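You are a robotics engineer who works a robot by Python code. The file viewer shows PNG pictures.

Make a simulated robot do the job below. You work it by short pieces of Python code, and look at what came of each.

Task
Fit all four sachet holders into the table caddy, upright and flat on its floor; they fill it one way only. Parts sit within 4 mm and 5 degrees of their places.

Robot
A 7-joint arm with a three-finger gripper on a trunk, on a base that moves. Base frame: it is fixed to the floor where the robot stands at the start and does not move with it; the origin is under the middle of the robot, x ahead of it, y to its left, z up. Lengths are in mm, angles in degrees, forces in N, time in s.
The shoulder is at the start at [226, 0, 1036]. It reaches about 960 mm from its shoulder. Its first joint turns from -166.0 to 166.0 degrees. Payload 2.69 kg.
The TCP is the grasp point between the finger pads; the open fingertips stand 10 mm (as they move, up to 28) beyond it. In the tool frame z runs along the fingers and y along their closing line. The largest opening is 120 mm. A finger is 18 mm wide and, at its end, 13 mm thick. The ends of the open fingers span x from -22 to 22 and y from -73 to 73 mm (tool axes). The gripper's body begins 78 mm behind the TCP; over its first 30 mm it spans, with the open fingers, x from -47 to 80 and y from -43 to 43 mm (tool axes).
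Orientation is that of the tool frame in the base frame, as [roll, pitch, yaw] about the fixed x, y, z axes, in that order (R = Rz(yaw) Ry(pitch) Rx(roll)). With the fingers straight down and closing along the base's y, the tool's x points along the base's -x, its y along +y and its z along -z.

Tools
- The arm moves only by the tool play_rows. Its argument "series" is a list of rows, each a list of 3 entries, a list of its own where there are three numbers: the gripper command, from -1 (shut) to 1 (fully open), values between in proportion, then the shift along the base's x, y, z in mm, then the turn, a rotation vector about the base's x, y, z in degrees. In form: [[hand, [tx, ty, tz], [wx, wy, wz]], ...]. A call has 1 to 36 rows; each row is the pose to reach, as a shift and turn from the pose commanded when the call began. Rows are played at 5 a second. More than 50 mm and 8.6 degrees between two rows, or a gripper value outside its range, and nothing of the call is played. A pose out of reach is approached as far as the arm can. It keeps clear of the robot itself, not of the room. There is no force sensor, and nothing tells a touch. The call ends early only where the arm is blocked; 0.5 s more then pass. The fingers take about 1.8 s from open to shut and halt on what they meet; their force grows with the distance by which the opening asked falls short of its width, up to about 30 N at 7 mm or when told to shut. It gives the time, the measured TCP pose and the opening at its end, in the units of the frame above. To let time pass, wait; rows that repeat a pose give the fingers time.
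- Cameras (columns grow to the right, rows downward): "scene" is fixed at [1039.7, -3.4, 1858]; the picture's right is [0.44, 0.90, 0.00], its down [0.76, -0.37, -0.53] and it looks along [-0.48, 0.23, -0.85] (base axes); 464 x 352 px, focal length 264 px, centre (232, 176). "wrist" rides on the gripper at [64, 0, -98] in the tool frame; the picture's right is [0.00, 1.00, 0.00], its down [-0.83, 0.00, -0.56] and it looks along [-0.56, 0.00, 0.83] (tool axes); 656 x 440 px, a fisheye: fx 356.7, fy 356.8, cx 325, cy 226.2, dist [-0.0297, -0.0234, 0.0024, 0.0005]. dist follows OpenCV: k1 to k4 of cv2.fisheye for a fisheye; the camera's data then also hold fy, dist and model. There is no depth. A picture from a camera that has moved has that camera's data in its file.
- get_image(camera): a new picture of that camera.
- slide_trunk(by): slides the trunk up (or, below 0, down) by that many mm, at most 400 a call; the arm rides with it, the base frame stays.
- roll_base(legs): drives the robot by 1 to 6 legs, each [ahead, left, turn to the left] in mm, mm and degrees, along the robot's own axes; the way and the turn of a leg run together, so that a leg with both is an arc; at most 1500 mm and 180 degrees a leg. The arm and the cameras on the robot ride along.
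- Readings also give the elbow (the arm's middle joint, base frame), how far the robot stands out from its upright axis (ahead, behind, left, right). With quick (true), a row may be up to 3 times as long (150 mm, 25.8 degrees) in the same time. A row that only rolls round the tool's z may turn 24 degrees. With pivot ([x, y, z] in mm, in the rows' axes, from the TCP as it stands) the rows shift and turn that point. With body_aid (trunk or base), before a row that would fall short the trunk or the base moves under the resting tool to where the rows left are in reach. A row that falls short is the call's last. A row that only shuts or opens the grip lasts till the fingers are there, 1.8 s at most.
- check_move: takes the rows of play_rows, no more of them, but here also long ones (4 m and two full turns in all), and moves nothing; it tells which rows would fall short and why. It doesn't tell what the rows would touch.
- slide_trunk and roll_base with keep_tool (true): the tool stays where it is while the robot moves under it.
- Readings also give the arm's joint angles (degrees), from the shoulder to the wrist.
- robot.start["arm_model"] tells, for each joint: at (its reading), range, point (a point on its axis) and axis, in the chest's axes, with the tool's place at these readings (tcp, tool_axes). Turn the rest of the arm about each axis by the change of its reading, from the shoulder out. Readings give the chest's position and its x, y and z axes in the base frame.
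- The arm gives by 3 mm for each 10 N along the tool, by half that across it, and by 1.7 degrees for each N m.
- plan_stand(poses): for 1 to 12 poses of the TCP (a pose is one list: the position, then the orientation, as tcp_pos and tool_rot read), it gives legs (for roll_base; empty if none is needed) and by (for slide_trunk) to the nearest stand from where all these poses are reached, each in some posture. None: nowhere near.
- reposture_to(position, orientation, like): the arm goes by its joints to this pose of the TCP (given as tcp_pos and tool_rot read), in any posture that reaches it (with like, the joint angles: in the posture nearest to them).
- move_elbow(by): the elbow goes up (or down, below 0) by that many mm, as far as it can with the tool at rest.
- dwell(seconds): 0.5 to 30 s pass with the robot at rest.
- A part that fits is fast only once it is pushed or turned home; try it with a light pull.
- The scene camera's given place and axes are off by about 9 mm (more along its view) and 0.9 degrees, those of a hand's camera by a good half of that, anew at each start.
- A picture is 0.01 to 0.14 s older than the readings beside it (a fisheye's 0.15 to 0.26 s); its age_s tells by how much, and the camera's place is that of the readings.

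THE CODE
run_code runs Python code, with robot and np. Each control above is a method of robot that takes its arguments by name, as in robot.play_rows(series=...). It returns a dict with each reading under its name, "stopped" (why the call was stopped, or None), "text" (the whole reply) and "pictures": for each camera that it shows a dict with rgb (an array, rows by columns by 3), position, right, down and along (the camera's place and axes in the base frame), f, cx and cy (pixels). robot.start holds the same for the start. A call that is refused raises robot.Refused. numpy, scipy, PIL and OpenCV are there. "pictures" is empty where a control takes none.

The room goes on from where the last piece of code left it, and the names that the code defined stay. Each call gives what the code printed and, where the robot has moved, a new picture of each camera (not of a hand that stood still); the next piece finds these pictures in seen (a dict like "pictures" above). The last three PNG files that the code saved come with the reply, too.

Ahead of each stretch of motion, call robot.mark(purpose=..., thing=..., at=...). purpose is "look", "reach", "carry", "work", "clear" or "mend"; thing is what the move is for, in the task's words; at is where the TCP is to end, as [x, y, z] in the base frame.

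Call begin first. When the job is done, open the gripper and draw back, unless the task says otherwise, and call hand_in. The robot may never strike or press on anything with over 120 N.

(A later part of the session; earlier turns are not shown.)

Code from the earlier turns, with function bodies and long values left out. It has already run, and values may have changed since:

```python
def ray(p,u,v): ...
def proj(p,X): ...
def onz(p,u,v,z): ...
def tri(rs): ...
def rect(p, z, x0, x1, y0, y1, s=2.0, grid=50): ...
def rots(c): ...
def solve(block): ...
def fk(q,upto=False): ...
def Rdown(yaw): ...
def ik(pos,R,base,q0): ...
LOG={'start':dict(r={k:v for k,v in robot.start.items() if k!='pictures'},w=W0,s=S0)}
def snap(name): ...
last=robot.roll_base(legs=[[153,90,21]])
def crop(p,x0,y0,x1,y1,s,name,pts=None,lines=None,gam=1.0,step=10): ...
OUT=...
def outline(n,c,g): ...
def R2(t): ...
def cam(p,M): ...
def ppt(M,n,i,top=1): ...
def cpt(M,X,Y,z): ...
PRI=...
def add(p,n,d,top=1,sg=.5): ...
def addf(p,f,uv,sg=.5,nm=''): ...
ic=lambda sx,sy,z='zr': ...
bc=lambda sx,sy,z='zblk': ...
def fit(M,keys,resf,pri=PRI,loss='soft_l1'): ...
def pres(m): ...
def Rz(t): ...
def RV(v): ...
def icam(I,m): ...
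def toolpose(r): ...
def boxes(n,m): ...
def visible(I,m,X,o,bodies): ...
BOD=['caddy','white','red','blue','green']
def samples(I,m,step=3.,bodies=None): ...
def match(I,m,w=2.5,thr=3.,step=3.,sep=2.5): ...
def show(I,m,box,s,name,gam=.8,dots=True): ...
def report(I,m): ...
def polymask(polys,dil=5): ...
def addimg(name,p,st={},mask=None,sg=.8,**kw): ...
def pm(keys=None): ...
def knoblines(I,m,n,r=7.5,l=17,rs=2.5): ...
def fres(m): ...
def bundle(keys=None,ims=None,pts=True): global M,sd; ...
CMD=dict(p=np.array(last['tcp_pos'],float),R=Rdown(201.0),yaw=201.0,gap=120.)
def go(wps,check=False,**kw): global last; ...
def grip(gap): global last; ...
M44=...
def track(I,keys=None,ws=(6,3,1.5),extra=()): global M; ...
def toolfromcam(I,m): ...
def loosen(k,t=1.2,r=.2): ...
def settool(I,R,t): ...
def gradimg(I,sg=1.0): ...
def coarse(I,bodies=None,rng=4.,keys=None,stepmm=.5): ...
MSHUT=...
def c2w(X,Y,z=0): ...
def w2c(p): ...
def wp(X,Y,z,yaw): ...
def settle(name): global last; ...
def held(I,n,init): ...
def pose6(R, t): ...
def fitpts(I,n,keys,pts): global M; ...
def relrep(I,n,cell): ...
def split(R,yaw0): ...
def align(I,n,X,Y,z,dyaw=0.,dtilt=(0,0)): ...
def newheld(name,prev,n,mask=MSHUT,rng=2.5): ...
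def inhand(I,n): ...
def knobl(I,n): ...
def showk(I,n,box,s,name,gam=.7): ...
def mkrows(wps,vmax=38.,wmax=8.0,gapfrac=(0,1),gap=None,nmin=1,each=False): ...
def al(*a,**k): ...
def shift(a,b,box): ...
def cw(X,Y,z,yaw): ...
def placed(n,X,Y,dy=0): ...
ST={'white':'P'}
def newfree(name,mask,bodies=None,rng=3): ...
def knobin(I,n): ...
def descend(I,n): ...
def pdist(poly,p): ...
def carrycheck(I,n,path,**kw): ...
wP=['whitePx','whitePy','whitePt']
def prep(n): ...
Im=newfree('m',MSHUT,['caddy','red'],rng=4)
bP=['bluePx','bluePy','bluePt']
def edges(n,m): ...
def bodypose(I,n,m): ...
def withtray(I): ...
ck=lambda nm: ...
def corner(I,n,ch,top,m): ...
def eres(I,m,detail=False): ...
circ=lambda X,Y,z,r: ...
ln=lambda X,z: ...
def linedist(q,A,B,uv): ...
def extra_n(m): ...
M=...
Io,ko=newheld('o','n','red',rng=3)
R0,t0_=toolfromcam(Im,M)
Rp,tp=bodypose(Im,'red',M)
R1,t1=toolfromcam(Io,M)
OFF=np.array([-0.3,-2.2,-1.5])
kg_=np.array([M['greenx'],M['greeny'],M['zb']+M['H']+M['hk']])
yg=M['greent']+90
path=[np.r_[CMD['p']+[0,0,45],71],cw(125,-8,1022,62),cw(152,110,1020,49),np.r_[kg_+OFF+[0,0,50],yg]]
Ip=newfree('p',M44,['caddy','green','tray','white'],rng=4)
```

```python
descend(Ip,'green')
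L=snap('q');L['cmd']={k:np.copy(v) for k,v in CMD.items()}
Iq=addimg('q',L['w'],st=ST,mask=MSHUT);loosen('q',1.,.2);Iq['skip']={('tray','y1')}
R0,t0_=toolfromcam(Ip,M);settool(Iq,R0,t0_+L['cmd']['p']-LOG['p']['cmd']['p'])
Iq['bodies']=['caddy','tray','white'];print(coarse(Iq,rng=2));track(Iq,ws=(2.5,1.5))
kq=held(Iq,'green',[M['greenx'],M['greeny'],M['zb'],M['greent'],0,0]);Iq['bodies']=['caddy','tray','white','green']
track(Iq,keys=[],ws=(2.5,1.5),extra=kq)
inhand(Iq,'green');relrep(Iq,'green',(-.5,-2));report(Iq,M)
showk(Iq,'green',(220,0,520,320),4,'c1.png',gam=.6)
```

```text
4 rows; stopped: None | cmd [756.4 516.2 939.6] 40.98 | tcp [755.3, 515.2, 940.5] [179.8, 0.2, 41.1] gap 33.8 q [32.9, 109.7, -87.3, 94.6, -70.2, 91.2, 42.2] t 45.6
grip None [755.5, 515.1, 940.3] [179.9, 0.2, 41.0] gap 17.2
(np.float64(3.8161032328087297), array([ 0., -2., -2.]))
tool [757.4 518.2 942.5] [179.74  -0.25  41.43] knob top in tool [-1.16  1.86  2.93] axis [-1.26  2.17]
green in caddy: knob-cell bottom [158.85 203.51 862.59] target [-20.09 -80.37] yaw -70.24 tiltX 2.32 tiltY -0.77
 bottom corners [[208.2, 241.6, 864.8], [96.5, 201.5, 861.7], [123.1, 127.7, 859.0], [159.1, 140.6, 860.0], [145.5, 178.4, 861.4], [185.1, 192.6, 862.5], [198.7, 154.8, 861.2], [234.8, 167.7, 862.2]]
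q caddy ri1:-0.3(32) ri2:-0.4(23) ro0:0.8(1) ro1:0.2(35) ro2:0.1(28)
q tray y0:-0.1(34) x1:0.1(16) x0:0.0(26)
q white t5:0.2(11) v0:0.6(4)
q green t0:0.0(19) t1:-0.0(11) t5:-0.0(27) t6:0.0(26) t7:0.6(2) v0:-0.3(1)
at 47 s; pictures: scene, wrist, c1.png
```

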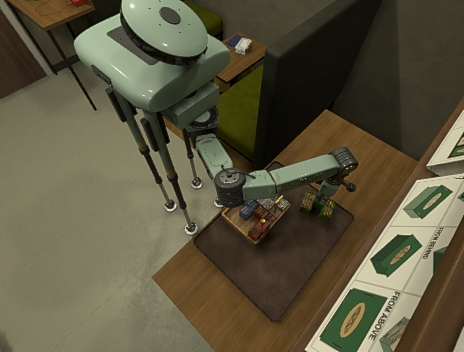

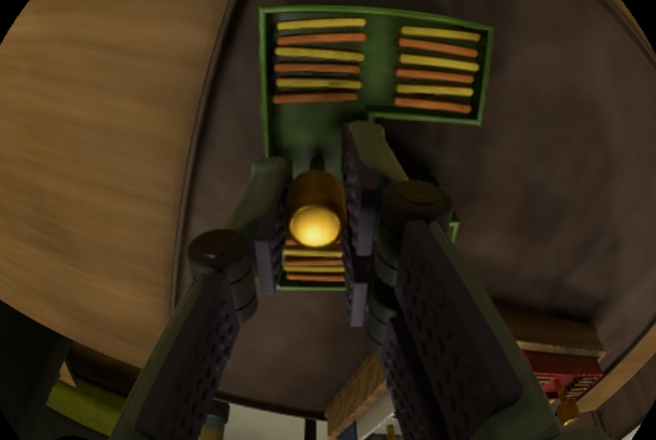

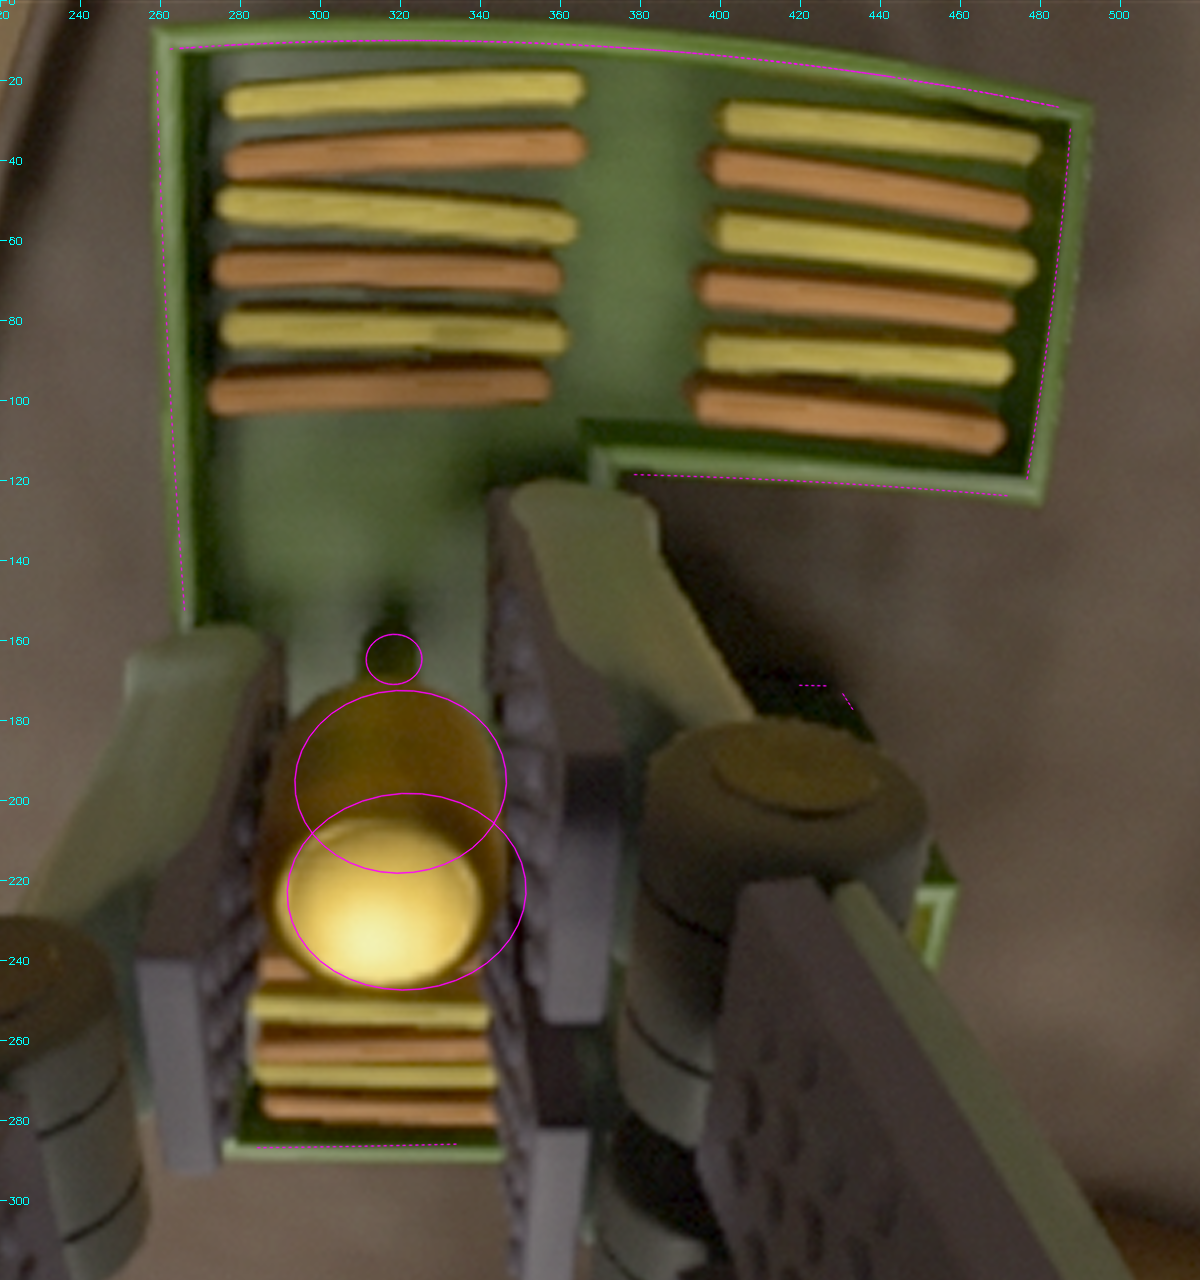

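```python
GP=[('A',1,(258.3,6.8)),('H',1,(493.3,26)),('G',1,(480.5,126.3)),('D',1,(459.5,221)),('B',1,(275.7,290.3))]
settool(Iq,R0,t0_+L['cmd']['p']-LOG['p']['cmd']['p']);Iq['bodies']=['caddy','tray','white'];track(Iq,ws=(2.,1.5))
kq=held(Iq,'green',[M['greenx'],M['greeny'],M['zb'],M['greent'],0,0]);fitpts(Iq,'green',kq,GP)
inhand(Iq,'green')
Iq['pts']=[('green',)+g for g in GP];Iq['bodies']=['caddy','tray','white','green'];track(Iq,keys=[],ws=(1.25,1.),extra=kq)
inhand(Iq,'green');relrep(Iq,'green',(-.5,-2));report(Iq,M)
showk(Iq,'green',(220,0,520,320),4,'c1.png',gam=.6)
def alg(I,X,Y,z,dy):
    p=al(I,'green',X,Y,z,dy);ex=float(LOG[I['name']]['cmd']['yaw'])+(M['ct']+90+dy-M['greent'])
    p[3]+=360*round((ex-p[3])/360);p[4:]=0;return p
pg=[alg(Iq,X,Y,z,dy) for X,Y,z,dy in [(158,202,895,-158),(168,130,955,-128),(165,10,976,-88),(95,-78,976,-42),(5,-85,972,-6),(-19,-81,958,0),(-20,-80.5,934,0)]]
print(np.round(pg,1));carrycheck(Iq,'green',pg,vmax=32,wmax=8.2)
```

```text
pt res [ 0.   0.3  0.2  0.1 -0.1 -0.5  0.2  0.1 -0.3 -0. ]
tool [757.4 518.2 942.5] [179.74  -0.25  41.43] knob top in tool [ 0.78  0.98 -0.85] axis [-0.58  1.28]
tool [757.4 518.2 942.5] [179.74  -0.25  41.43] knob top in tool [ 1.    0.83 -0.87] axis [-0.63  1.17]
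green in caddy: knob-cell bottom [160.17 203.62 866.32] target [-20.09 -80.37] yaw -70.98 tiltX 1.15 tiltY -0.52
 bottom corners [[210.0, 241.1, 867.5], [97.8, 202.4, 865.7], [123.4, 128.2, 864.5], [159.6, 140.7, 865.0], [146.5, 178.7, 865.7], [186.3, 192.4, 866.3], [199.4, 154.4, 865.7], [235.6, 166.9, 866.3]]
q caddy ri1:-0.3(32) ri2:-0.4(23) ro0:0.7(2) ro1:0.2(34) ro2:0.1(27)
q tray y0:-0.1(34) x1:0.1(16) x0:0.0(22)
q white t5:0.2(11) v0:0.6(4)
q green t0:-0.1(19) t1:0.1(16) t5:-0.1(26) t6:-0.1(27) t7:-0.2(32)
[[ 755.1  515.5  968.3   44.     0.     0. ]
 [ 791.1  451.6 1028.3   74.     0.     0. ]
 [ 833.1  338.4 1049.3  114.     0.     0. ]
 [ 801.4  231.  1049.3  160.     0.     0. ]
 [ 720.8  192.  1045.3  196.     0.     0. ]
 [ 697.   187.  1031.3  202.     0.     0. ]
 [ 695.9  187.1 1007.3  202.     0.     0. ]]
[159. 204.] zbot 878 yaw 42 card 93 tcp-card 174 {'white': 143, 'red': 170, 'blue': 215}
[159. 198.] zbot 908 yaw 48 card 93 tcp-card 170 {'white': 144, 'red': 164, 'blue': 217}
[162. 179.] zbot 927 yaw 56 card 92 tcp-card 157 {'white': 138, 'red': 152, 'blue': 216}
[165. 158.] zbot 940 yaw 64 card 84 tcp-card 143 {'white': 130, 'red': 143, 'blue': 205}
[168. 136.] zbot 950 yaw 72 card 69 tcp-card 131 {'white': 128, 'red': 135, 'blue': 194}
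[169. 113.] zbot 957 yaw 81 card 62 tcp-card 121 {'white': 134, 'red': 118, 'blue': 187}
[171.  88.] zbot 963 yaw 89 card 69 tcp-card 114 {'white': 146, 'red': 97, 'blue': 185}
[171.  62.] zbot 968 yaw 97 card 78 tcp-card 111 {'white': 162, 'red': 82, 'blue': 189}
[170.  36.] zbot 971 yaw 105 card 87 tcp-card 109 {'white': 167, 'red': 76, 'blue': 196}
[165.  14.] zbot 972 yaw 113 card 85 tcp-card 105 {'white': 157, 'red': 77, 'blue': 198}
[156.  -5.] zbot 972 yaw 121 card 68 tcp-card 99 {'white': 143, 'red': 71, 'blue': 185}
[145. -24.] zbot 972 yaw 129 card 49 tcp-card 96 {'white': 132, 'red': 57, 'blue': 163}
[132. -41.] zbot 972 yaw 137 card 34 tcp-card 95 {'white': 126, 'red': 36, 'blue': 141}
[118. -57.] zbot 972 yaw 145 card 38 tcp-card 97 {'white': 125, 'red': 11, 'blue': 123}
[105. -70.] zbot 972 yaw 153 card 38 tcp-card 101 {'white': 128, 'red': -15, 'blue': 109}
[ 92. -79.] zbot 972 yaw 161 card 30 tcp-card 105 {'white': 122, 'red': -19, 'blue': 101}
[ 77. -85.] zbot 972 yaw 169 card 24 tcp-card 107 {'white': 107, 'red': -26, 'blue': 93}
[ 58. -87.] zbot 972 yaw 177 card 40 tcp-card 108 {'white': 94, 'red': -6, 'blue': 76}
[ 36. -88.] zbot 971 yaw 185 card 53 tcp-card 112 {'white': 88, 'red': 3, 'blue': 50}
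[ 13. -87.] zbot 969 yaw 193 card 55 tcp-card 118 {'white': 93, 'red': -14, 'blue': 22}
[-15. -83.] zbot 961 yaw 201 card 48 tcp-card 129 {'white': 97, 'red': 6, 'blue': 15}
[-21. -82.] zbot 941 yaw 202 card 49 tcp-card 131 {'white': 97, 'red': 13, 'blue': 14}
[-21. -82.] zbot 930 yaw 202 card 49 tcp-card 131 {'white': 97, 'red': 14, 'blue': 14}
every row is in reach
at 47 s; pictures: scene, wrist, c1.png
```

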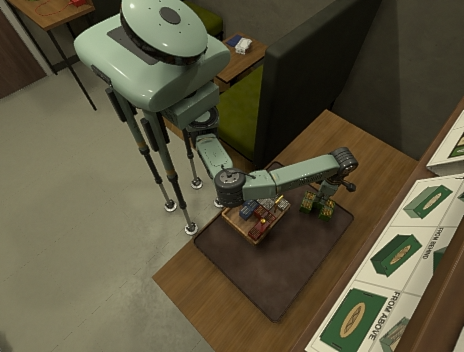

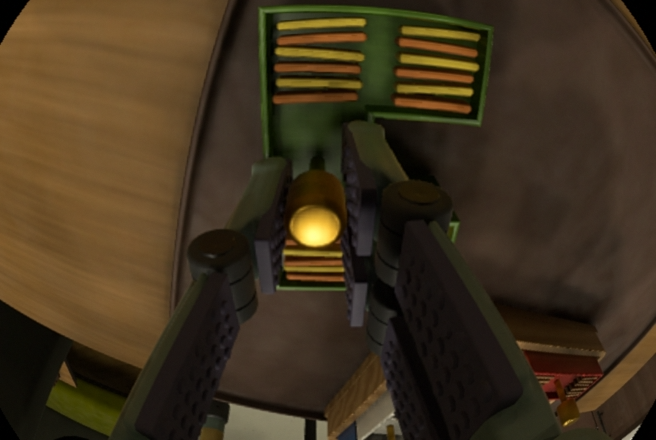

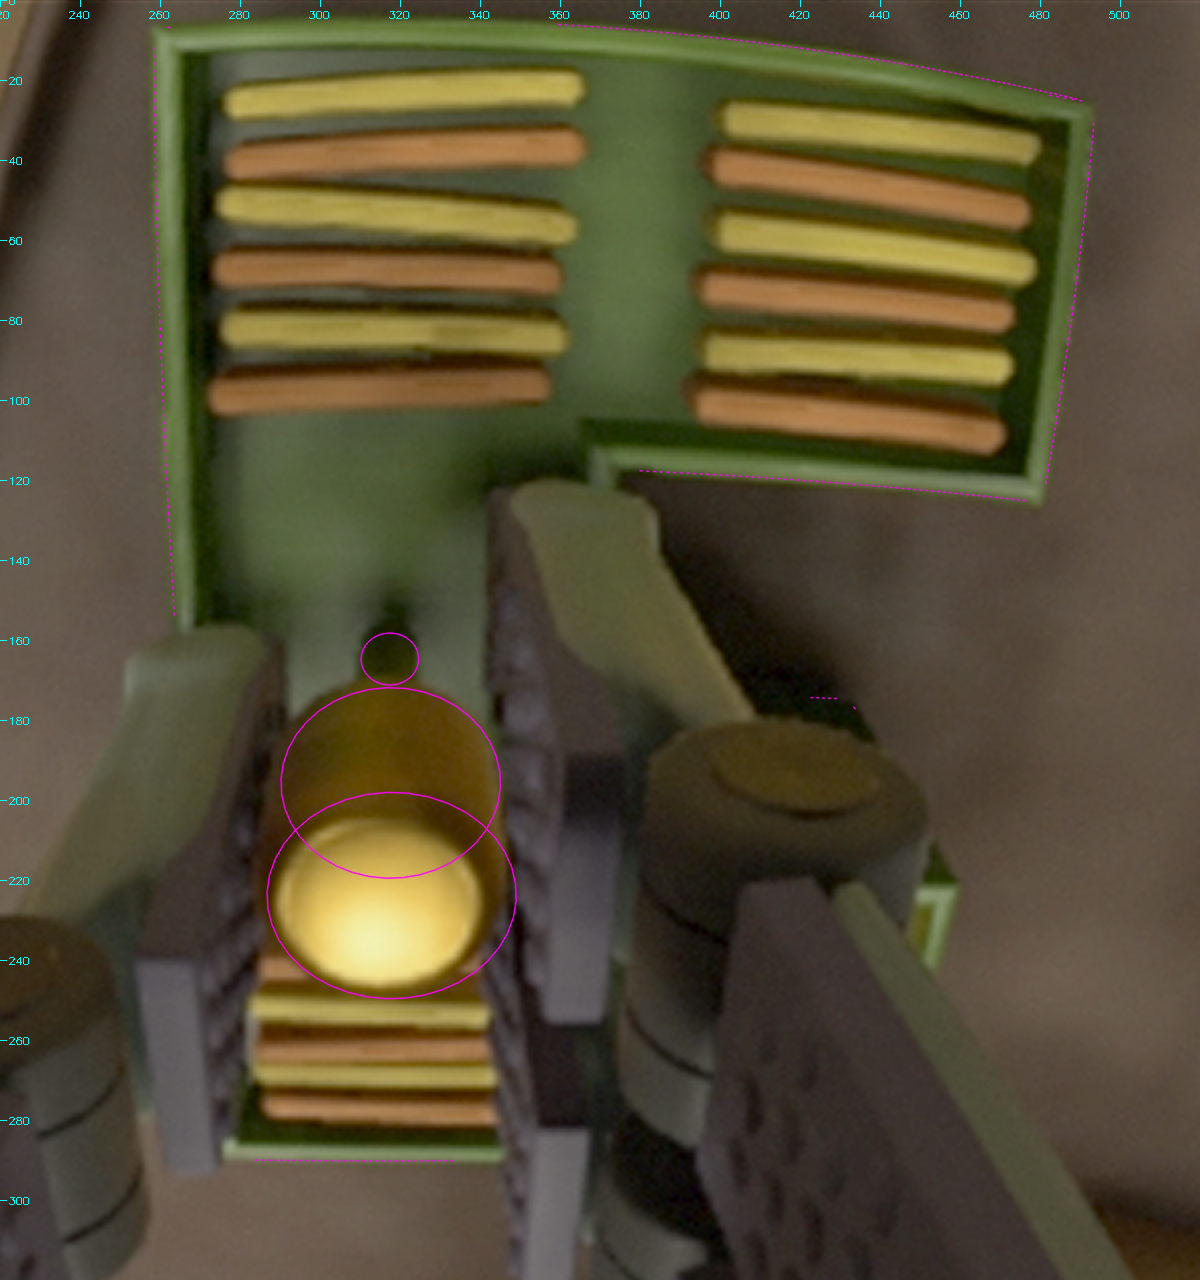

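```python
pg=[alg(Iq,X,Y,z,dy) for X,Y,z,dy in [(159,203,898,-158),(168,130,958,-128),(165,10,979,-88),(95,-78,980,-42),(5,-84,979,-6),(-18,-80.5,968,0),(-19.5,-79.5,936,0)]]
carrycheck(Iq,'green',pg,vmax=32,wmax=8.2)
robot.mark(purpose='carry',thing='green sachet holder',at=[696,189,952])
go(pg,vmax=32,wmax=8.2)
L=settle('r')
crop(L['w'],150,0,656,440,2.6,'c1.png',gam=.7,step=20)
```

```text
[160. 204.] zbot 879 yaw 42 card 94 tcp-card 175 {'white': 143, 'red': 170, 'blue': 216}
[160. 200.] zbot 909 yaw 48 card 94 tcp-card 172 {'white': 146, 'red': 167, 'blue': 219}
[163. 181.] zbot 929 yaw 56 card 93 tcp-card 159 {'white': 140, 'red': 154, 'blue': 218}
[166. 159.] zbot 943 yaw 64 card 85 tcp-card 145 {'white': 130, 'red': 144, 'blue': 206}
[167. 137.] zbot 953 yaw 72 card 69 tcp-card 132 {'white': 128, 'red': 135, 'blue': 194}
[169. 114.] zbot 960 yaw 80 card 62 tcp-card 121 {'white': 133, 'red': 119, 'blue': 187}
[170.  88.] zbot 965 yaw 88 card 69 tcp-card 113 {'white': 146, 'red': 97, 'blue': 185}
[171.  62.] zbot 970 yaw 97 card 77 tcp-card 111 {'white': 162, 'red': 82, 'blue': 189}
[170.  36.] zbot 974 yaw 105 card 87 tcp-card 109 {'white': 167, 'red': 76, 'blue': 196}
[165.  14.] zbot 975 yaw 113 card 84 tcp-card 104 {'white': 157, 'red': 77, 'blue': 197}
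[156.  -6.] zbot 976 yaw 121 card 67 tcp-card 99 {'white': 142, 'red': 71, 'blue': 184}
[144. -25.] zbot 976 yaw 129 card 48 tcp-card 95 {'white': 131, 'red': 56, 'blue': 162}
[131. -43.] zbot 976 yaw 137 card 33 tcp-card 95 {'white': 125, 'red': 34, 'blue': 140}
[117. -58.] zbot 976 yaw 146 card 38 tcp-card 97 {'white': 126, 'red': 9, 'blue': 122}
[103. -71.] zbot 976 yaw 154 card 38 tcp-card 101 {'white': 128, 'red': -17, 'blue': 109}
[ 90. -80.] zbot 976 yaw 162 card 28 tcp-card 105 {'white': 120, 'red': -20, 'blue': 100}
[ 74. -85.] zbot 976 yaw 170 card 25 tcp-card 107 {'white': 105, 'red': -24, 'blue': 92}
[ 55. -87.] zbot 976 yaw 178 card 42 tcp-card 108 {'white': 92, 'red': -2, 'blue': 73}
[ 33. -87.] zbot 976 yaw 186 card 55 tcp-card 111 {'white': 87, 'red': -2, 'blue': 45}
[  8. -85.] zbot 975 yaw 194 card 53 tcp-card 118 {'white': 93, 'red': -16, 'blue': 18}
[-19. -82.] zbot 966 yaw 202 card 48 tcp-card 130 {'white': 97, 'red': 11, 'blue': 14}
[-21. -81.] zbot 943 yaw 202 card 48 tcp-card 130 {'white': 96, 'red': 13, 'blue': 14}
[-21. -81.] zbot 932 yaw 202 card 48 tcp-card 130 {'white': 96, 'red': 13, 'blue': 13}
every row is in reach
23 rows; stopped: None | cmd [ 696.   188.2 1009.3] 201.96 | tcp [697.7, 188.3, 1009.4] [-179.9, 0.0, -157.8] gap 17.2 q [87.3, 104.7, -62.7, 122.1, -62.5, 104.1, -139.2] t 51.6
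settled [697.7, 188.2, 1009.8] [-180.0, 0.0, -157.9] 17.2 52.1
at 52 s; pictures: scene, wrist, c1.png
```

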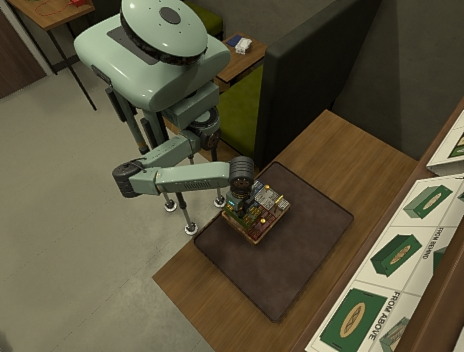

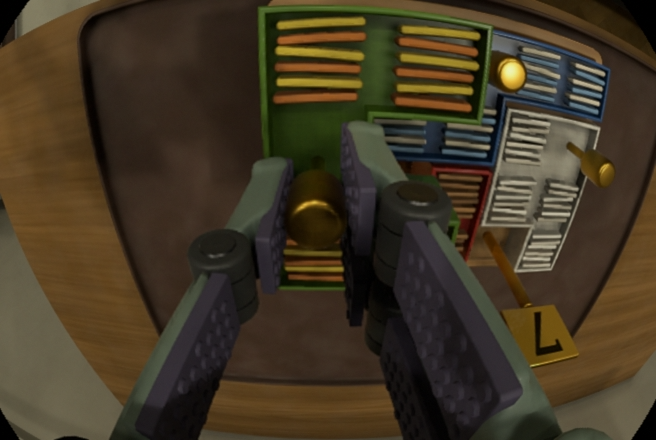

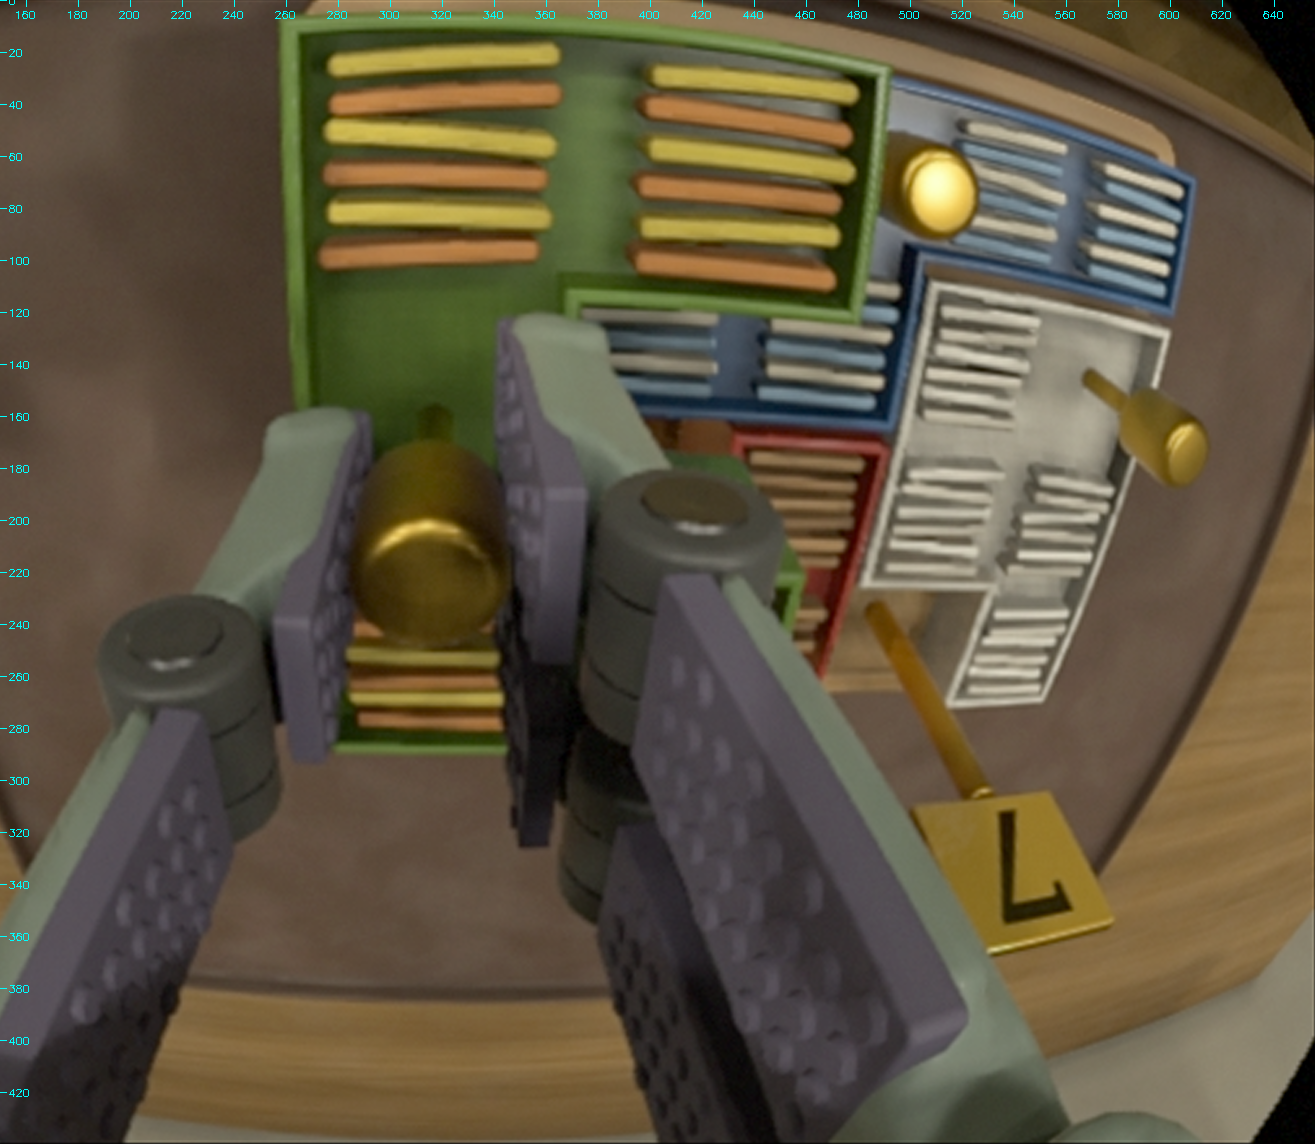

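```python
Wr=LOG['r']['w']
crop(Wr,420,10,630,170,6,'c1.png',gam=.7)
crop(Wr,400,150,600,290,6,'c2.png',gam=.7)
crop(Wr,245,0,400,300,4,'c3.png',gam=.6)
```

```text
at 52 s; pictures: c1.png, c2.png, c3.png
```

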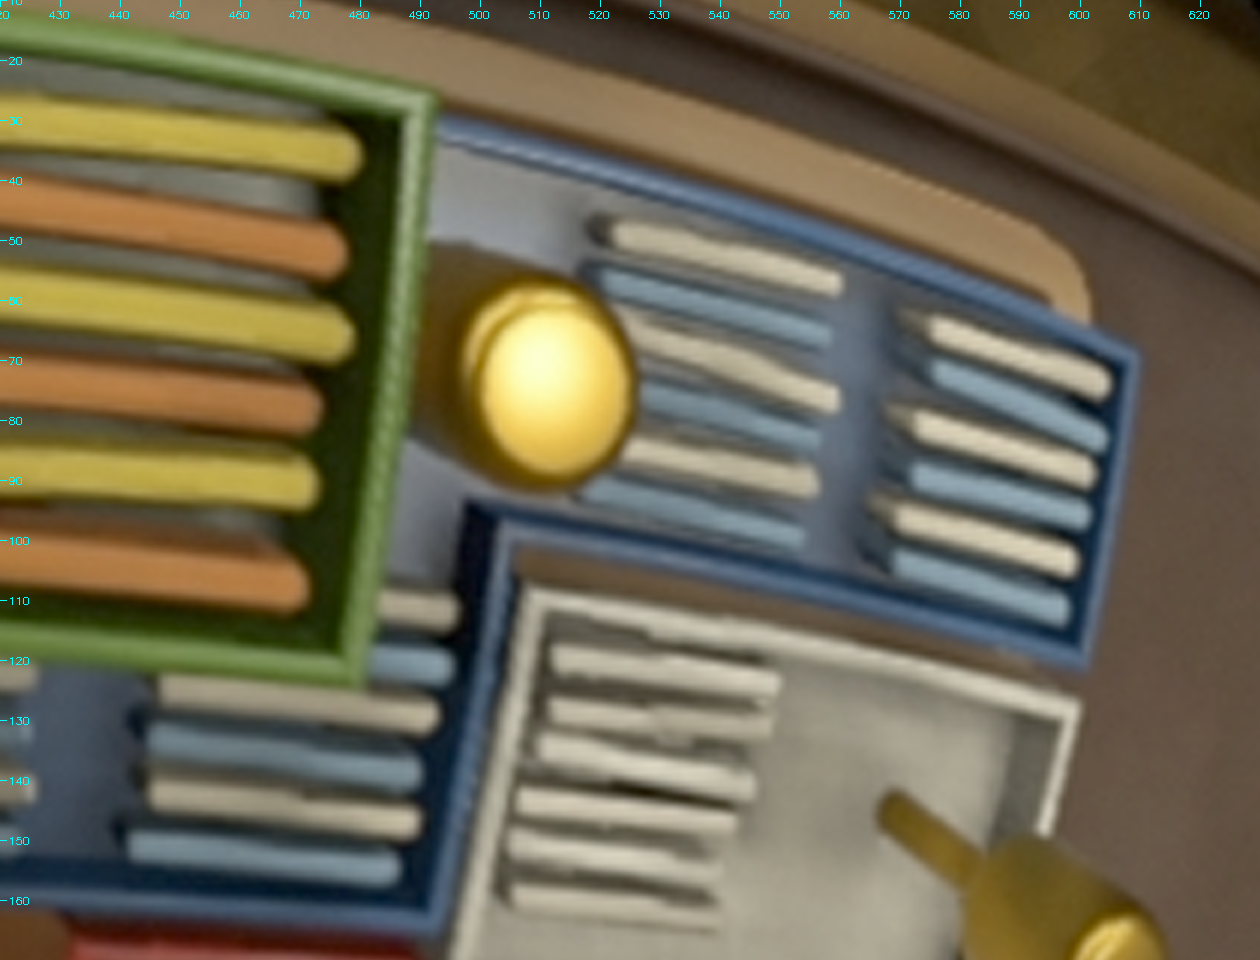

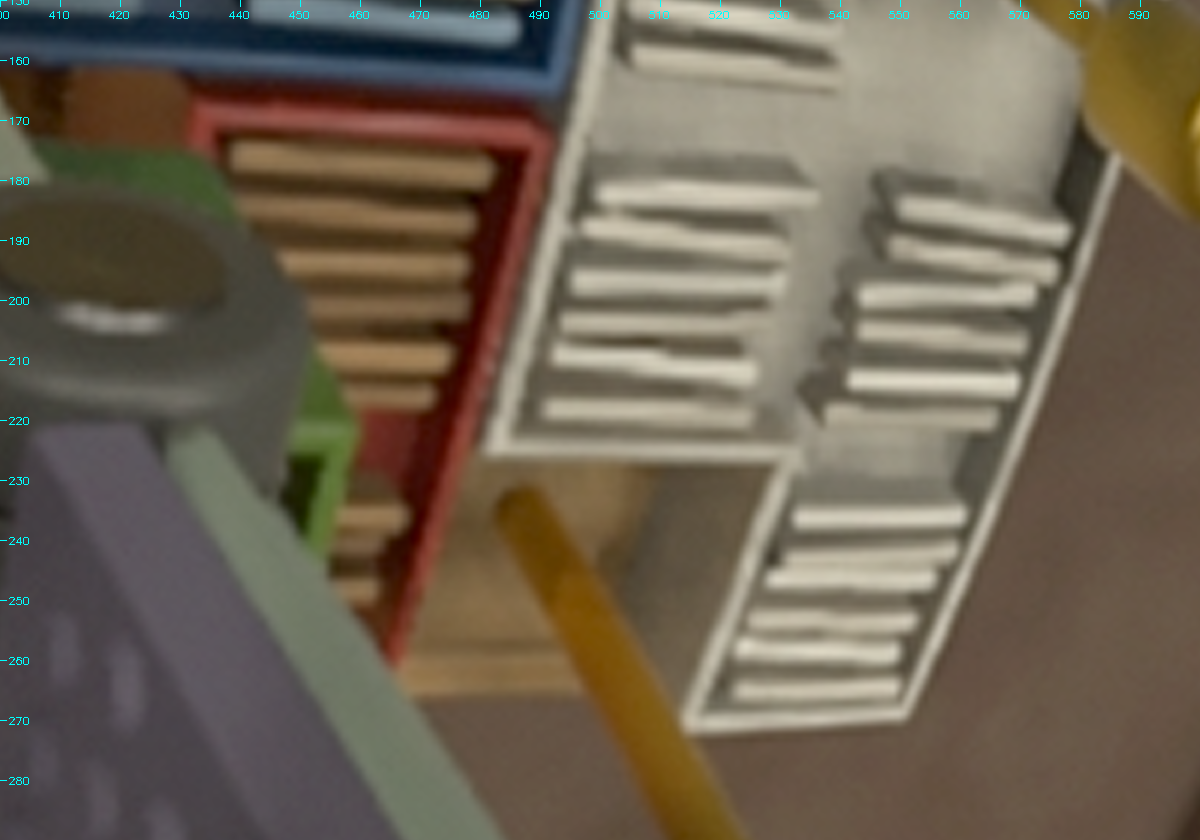

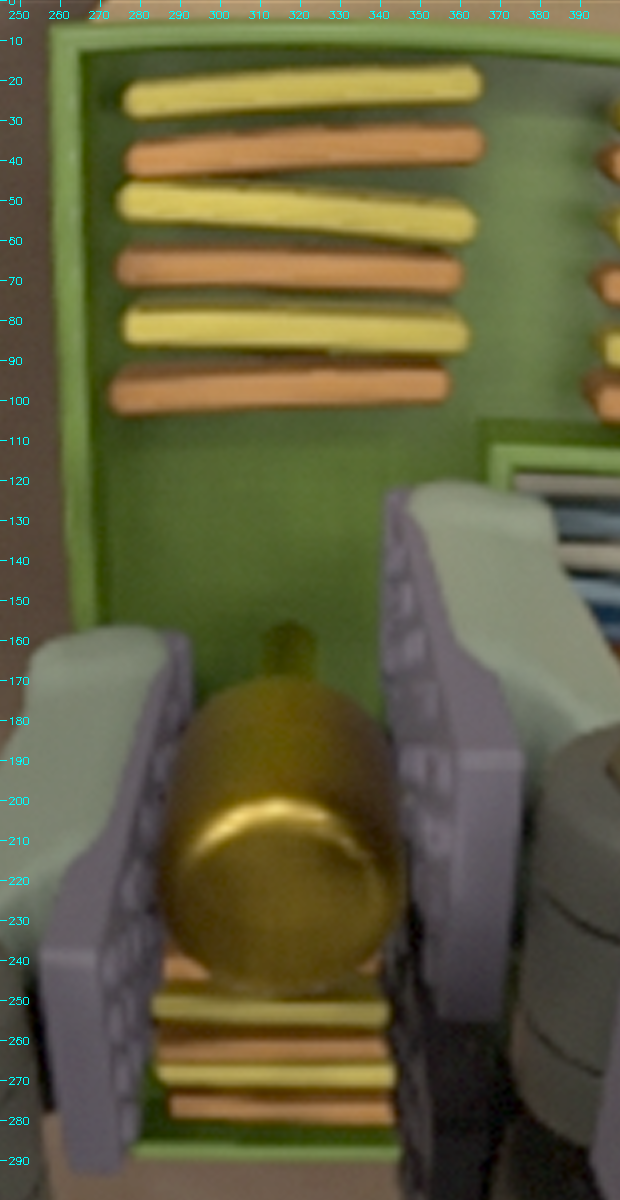

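```python
Ir=addimg('r',Wr,st=ST,mask=MSHUT);loosen('r',1.2,.2);Ir['skip']={('tray','y1')}
GP=[('A',1,(257.8,6.5)),('H',1,(493,25.3)),('G',1,(480.3,124.7)),('F',1,(373.3,117.3)),('D',1,(459.7,220.3)),('D',0,(434.3,175))]
Ir['pts']=[('green',)+g for g in GP]+[('white','A',1,(600.3,127)),('white','B',1,(508,107.7)),('white','C',1,(480.3,226)),('white','E',1,(513.7,272)),('white','F',1,(551,270)),('blue','A',1,(610.3,68.5)),('blue','H',1,(601.3,121.5)),('blue','G',1,(505.7,100.5)),('blue','F',1,(493.7,166)),('red','B',1,(491.7,170.3)),('red','C',1,(432.3,167))]
kr_=held(Ir,'green',[*c2w(-20,-80,935),M['ct']+90,0,0])
rP=['redPx','redPy','redPt']
def knobres(I,n,m,u,v):
    R,t=bodypose(I,n,m);return (proj(icam(I,m),R@[0,0,m['H']+m['hk']]+t)[0]-(u,v))/[.4,1.]
for k in wP+bP+rP: PRI[k]=(M[k],.8 if k[-1]!='t' else .3)
Ir['m']={}
M,_,s=fit(M,ck('r')+kr_,lambda m:np.r_[eres(Ir,m),knobres(Ir,'green',m,315.3,222.3)],pri=PRI)
Ir['bodies']=BOD+['tray']
for w in (2,1.5,1.25):
    match(Ir,M,w);M,sdr,s=fit(M,ck('r')+kr_+wP+bP+rP+['zp'],lambda m:np.r_[eres(Ir,m),knobres(Ir,'green',m,315.3,222.3)],pri=PRI)
print([round(float(M[x]),2) for x in ck('r')],knobres(Ir,'green',M,315.3,222.3))
print((eres(Ir,M)[-2*len(Ir['pts']):]*.5).round(1).reshape(-1,2).tolist())
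inhand(Ir,'green');relrep(Ir,'green',(-.5,-2));[prep(n) for n in ('white','blue','red')];report(Ir,M)
showk(Ir,'green',(245,0,625,300),3.4,'c1.png',gam=.7)
for n in ('blue','red'): print(n,[w2c(corner(Ir,n,ch,1,M)).round(1).tolist() for ch in 'ABCDEFGH'[:len(OUT[n])]])
```

```text
[-0.55, 1.75, -0.5, 0.15, -0.02, 0.06] [-0.22319602  2.01112311]
[[-0.2, 0.5], [0.4, 0.2], [0.0, 1.0], [0.2, 0.0], [-0.1, 1.1], [-1.0, 0.1], [-0.3, 0.0], [-0.5, -0.5], [0.2, 0.1], [-0.8, -0.1], [0.0, -0.2], [0.1, -0.5], [-0.1, 0.3], [0.3, -0.6], [-0.5, -0.5], [0.5, 0.6], [-0.1, -0.1]]
tool [ 696.2  190.  1010.6] [-1.7991e+02  4.0000e-02 -1.5764e+02] knob top in tool [ 0.91  0.09 -0.38] axis [-0.59  0.29]
green in caddy: knob-cell bottom [-20.95 -80.62 933.92] target [-20.09 -80.37] yaw 90.09 tiltX -0.39 tiltY 0.54
 bottom corners [[-80.3, -99.9, 934.6], [38.4, -99.7, 933.5], [38.3, -21.2, 933.0], [-0.0, -21.2, 933.3], [0.0, -61.4, 933.6], [-42.0, -61.5, 934.0], [-42.1, -21.3, 933.7], [-80.4, -21.4, 934.1]]
white placed at [-19.08  81.72] yaw 0.24 zp 876.12
blue placed at [-61.15   1.3 ] yaw 0.07 zp 876.12
red placed at [ 60.99 -38.66] yaw 0.01 zp 876.12
r caddy ri1:-0.5(4) ri2:0.0(1) ri3:-0.6(21) ro1:-0.2(3) ro2:-0.5(2) ro3:-0.1(56) bt1:-1.0(3) bt2:0.3(3)
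r white t0:-0.2(26) t1:-0.0(38) t2:0.1(14) t3:-0.5(13) t4:-0.2(10) t5:-0.1(37) v1:-0.8(1)
r red t0:-0.0(6) t1:0.1(17) t2:0.6(2) v1:-0.1(2) v2:0.1(1)
r blue t0:0.4(9) t4:-0.0(27) t5:-0.0(14) t6:0.3(26) t7:0.0(16)
r green t0:0.0(39) t1:0.1(16) t5:-0.3(25) t6:-0.1(24) t7:-0.6(4) b3:0.1(3) v0:-0.8(1)
r tray y0:-0.1(78) x1:0.2(49) x0:-0.2(75)
blue [[-80.4, 100.8], [-80.3, -17.9], [-40.1, -17.8], [-40.0, -58.0], [-1.7, -58.0], [-1.8, 20.5], [-42.0, 20.5], [-42.1, 100.9]]
red [[80.1, 20.7], [1.6, 20.7], [1.6, -17.6], [41.8, -17.6], [41.8, -98.0], [80.2, -98.0]]
at 52 s; pictures: c1.png
```

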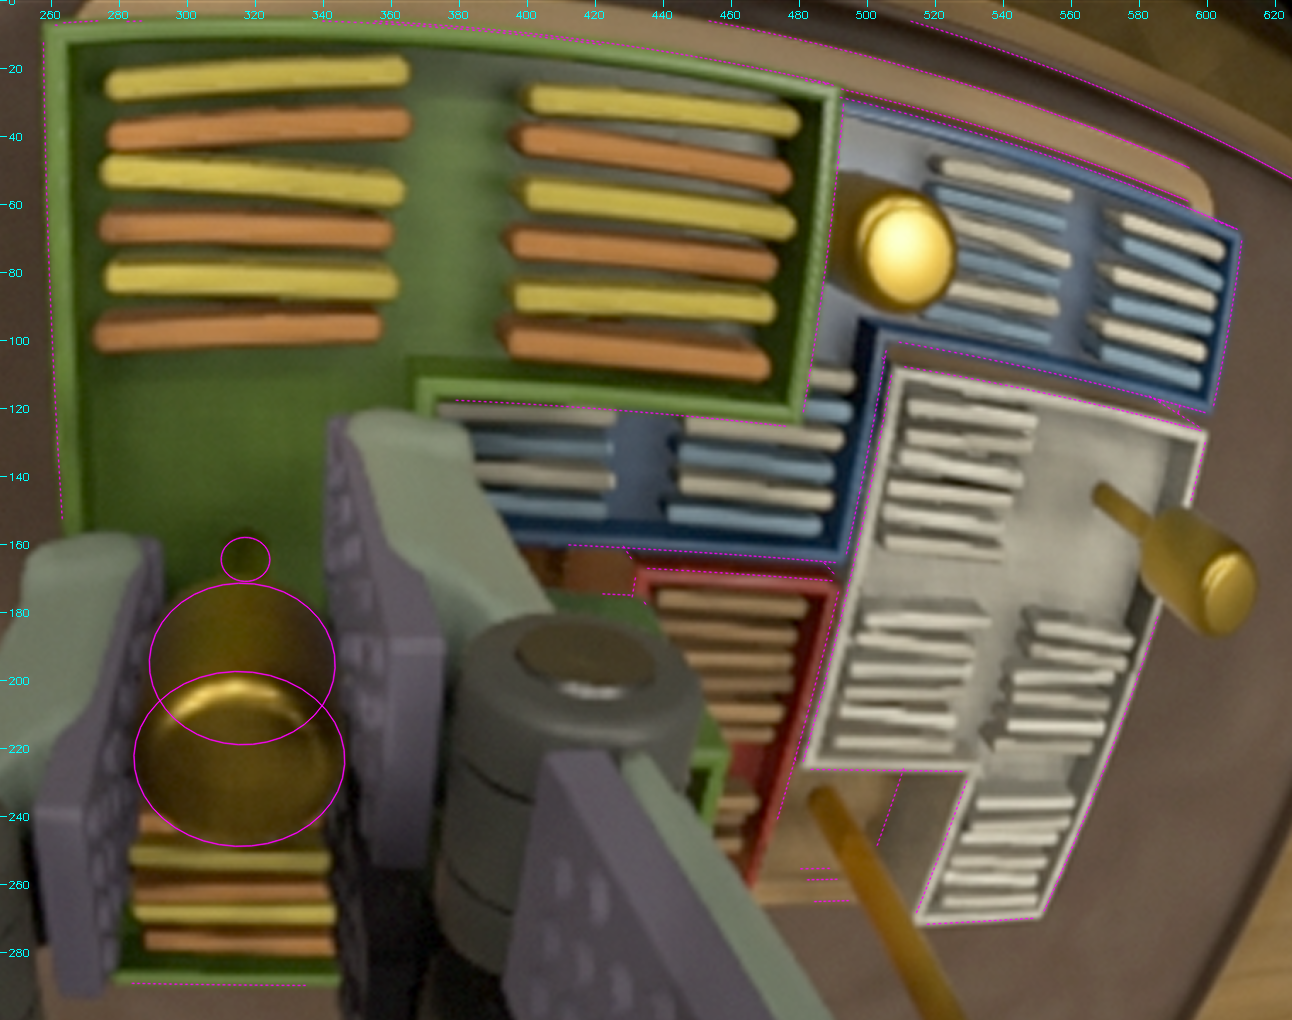

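```python
def alr(X,Y,z): return al(Ir,'green',X,Y,z,dtilt=(-.15,.2))
print(alr(-20.2,-79.7,930).round(2),CMD['p'],CMD['yaw'])
go([alr(X,Y,z) for X,Y,z in [(-20.3,-79.7,930),(-20.3,-79.7,925),(-20.3,-79.7,919),(-20.3,-79.7,913)]],each=True)
lag=last['tcp_pos'][2]-CMD['p'][2];print('lag',lag)
if lag<2.5:
    go([alr(X,Y,z) for X,Y,z in [(-20.3,-79.7,906),(-20.3,-79.7,899),(-20.3,-79.7,891),(-20.2,-79.8,883),(-20.2,-79.9,878),(-20.2,-80,875.3)]],each=True)
L=settle('s')
crop(L['w'],150,0,656,440,2.6,'c1.png',gam=.7,step=20)
```

```text
[ 6.96050e+02  1.88880e+02  1.00534e+03  2.01870e+02  3.50000e-01
 -2.30000e-01] [ 696.00379122  188.2176694  1009.25775324] 201.9626456517813
4 rows; stopped: None | cmd [696.  188.8 988.3] 201.87 | tcp [697.1, 189.1, 989.6] [179.9, 0.3, -158.0] gap 17.2 q [87.9, 103.2, -65.0, 124.3, -64.7, 101.8, -138.9] t 53.3
lag 1.256567562860596
6 rows; stopped: None | cmd [696.2 188.6 950.6] 201.87 | tcp [696.2, 187.1, 951.7] [179.9, 0.3, -158.0] gap 17.2 q [88.5, 100.3, -69.0, 127.3, -69.0, 99.5, -138.4] t 54.8
settled [696.1, 187.2, 951.7] [180.0, 0.3, -158.0] 17.2 55.3
at 55 s; pictures: scene, wrist, c1.png
```

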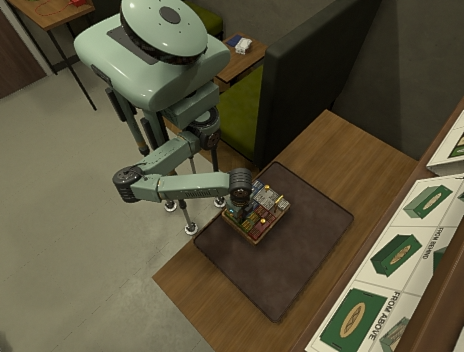

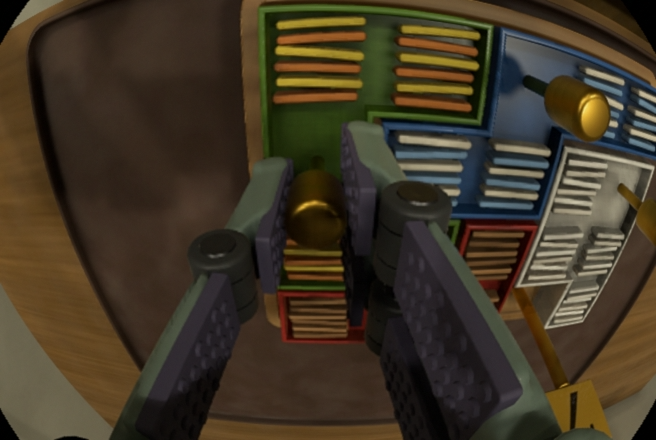

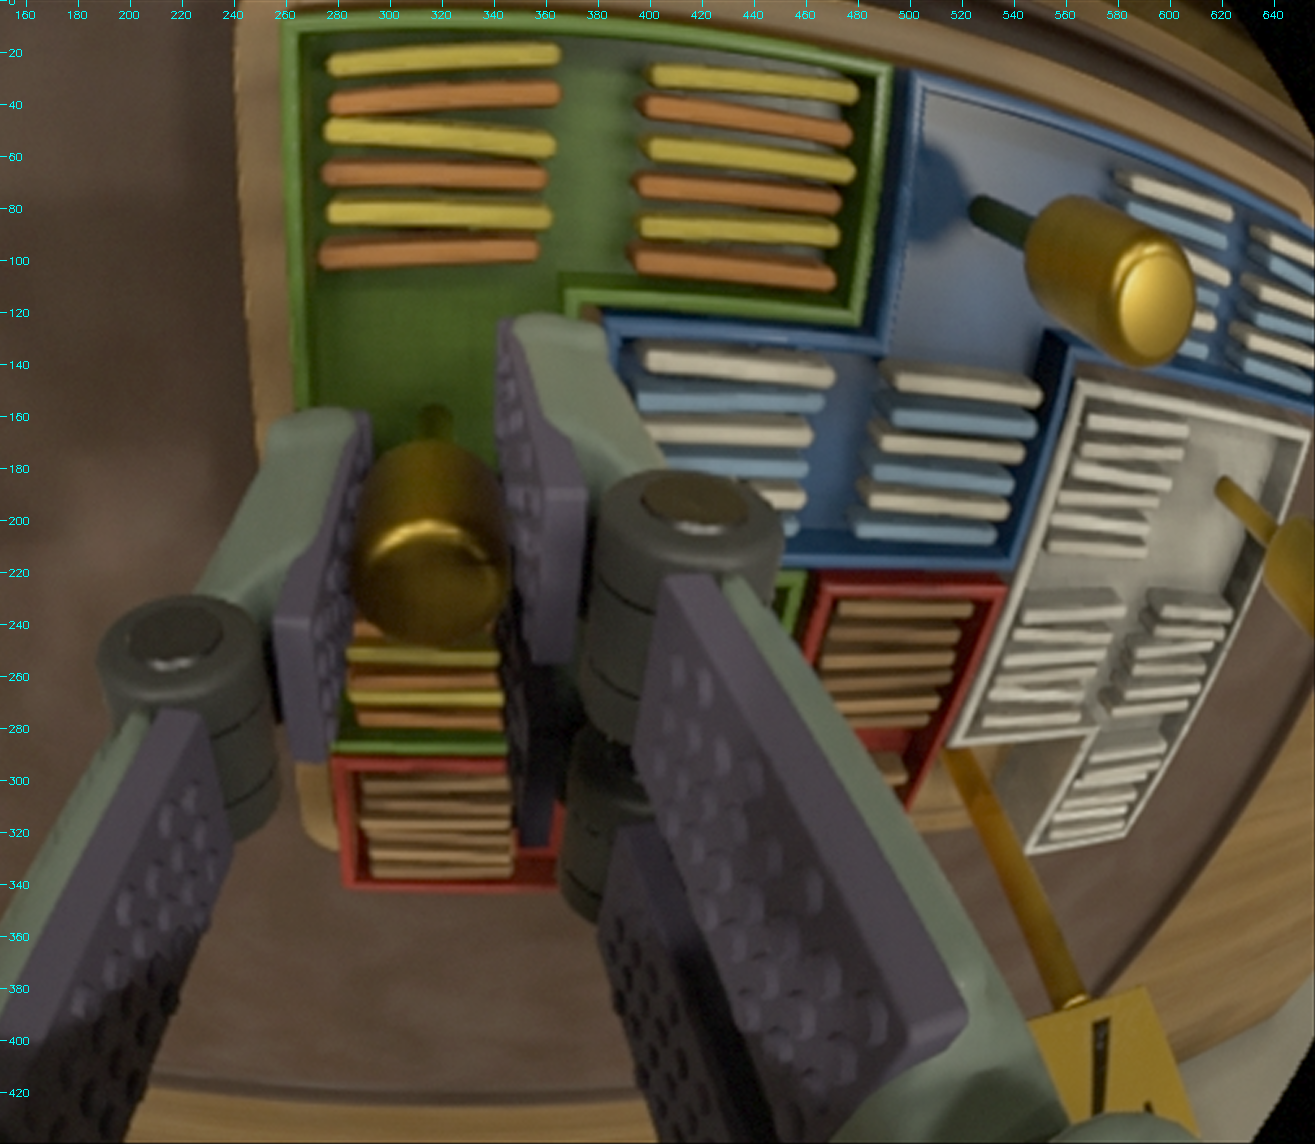

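```python
robot.mark(purpose='clear',thing='green sachet holder',at=[640,170,1085])
grip(44)
go([np.r_[CMD['p']+[0,0,48],CMD['yaw']],(640,170,1085,201.6)],gap=100,gapfrac=(.4,1),vmax=34)
L=settle('t')
crop(L['w'],250,0,600,290,3.7,'c1.png',gam=.7,step=20)
crop(L['s'],210,165,305,255,11,'c2.png',gam=.7)
```

```text
grip None [696.9, 187.8, 951.3] [180.0, 0.3, -158.0] gap 43.8
7 rows; stopped: None | cmd [ 640.  170. 1085.] 201.6 | tcp [641.0, 170.1, 1085.9] [180.0, 0.3, -158.3] gap 99.6 q [93.8, 108.5, -49.5, 122.0, -50.8, 110.5, -138.2] t 57.8
settled [641.1, 170.3, 1085.7] [180.0, 0.3, -158.1] 99.6 58.3
at 58 s; pictures: scene, wrist, c1.png, c2.png
```

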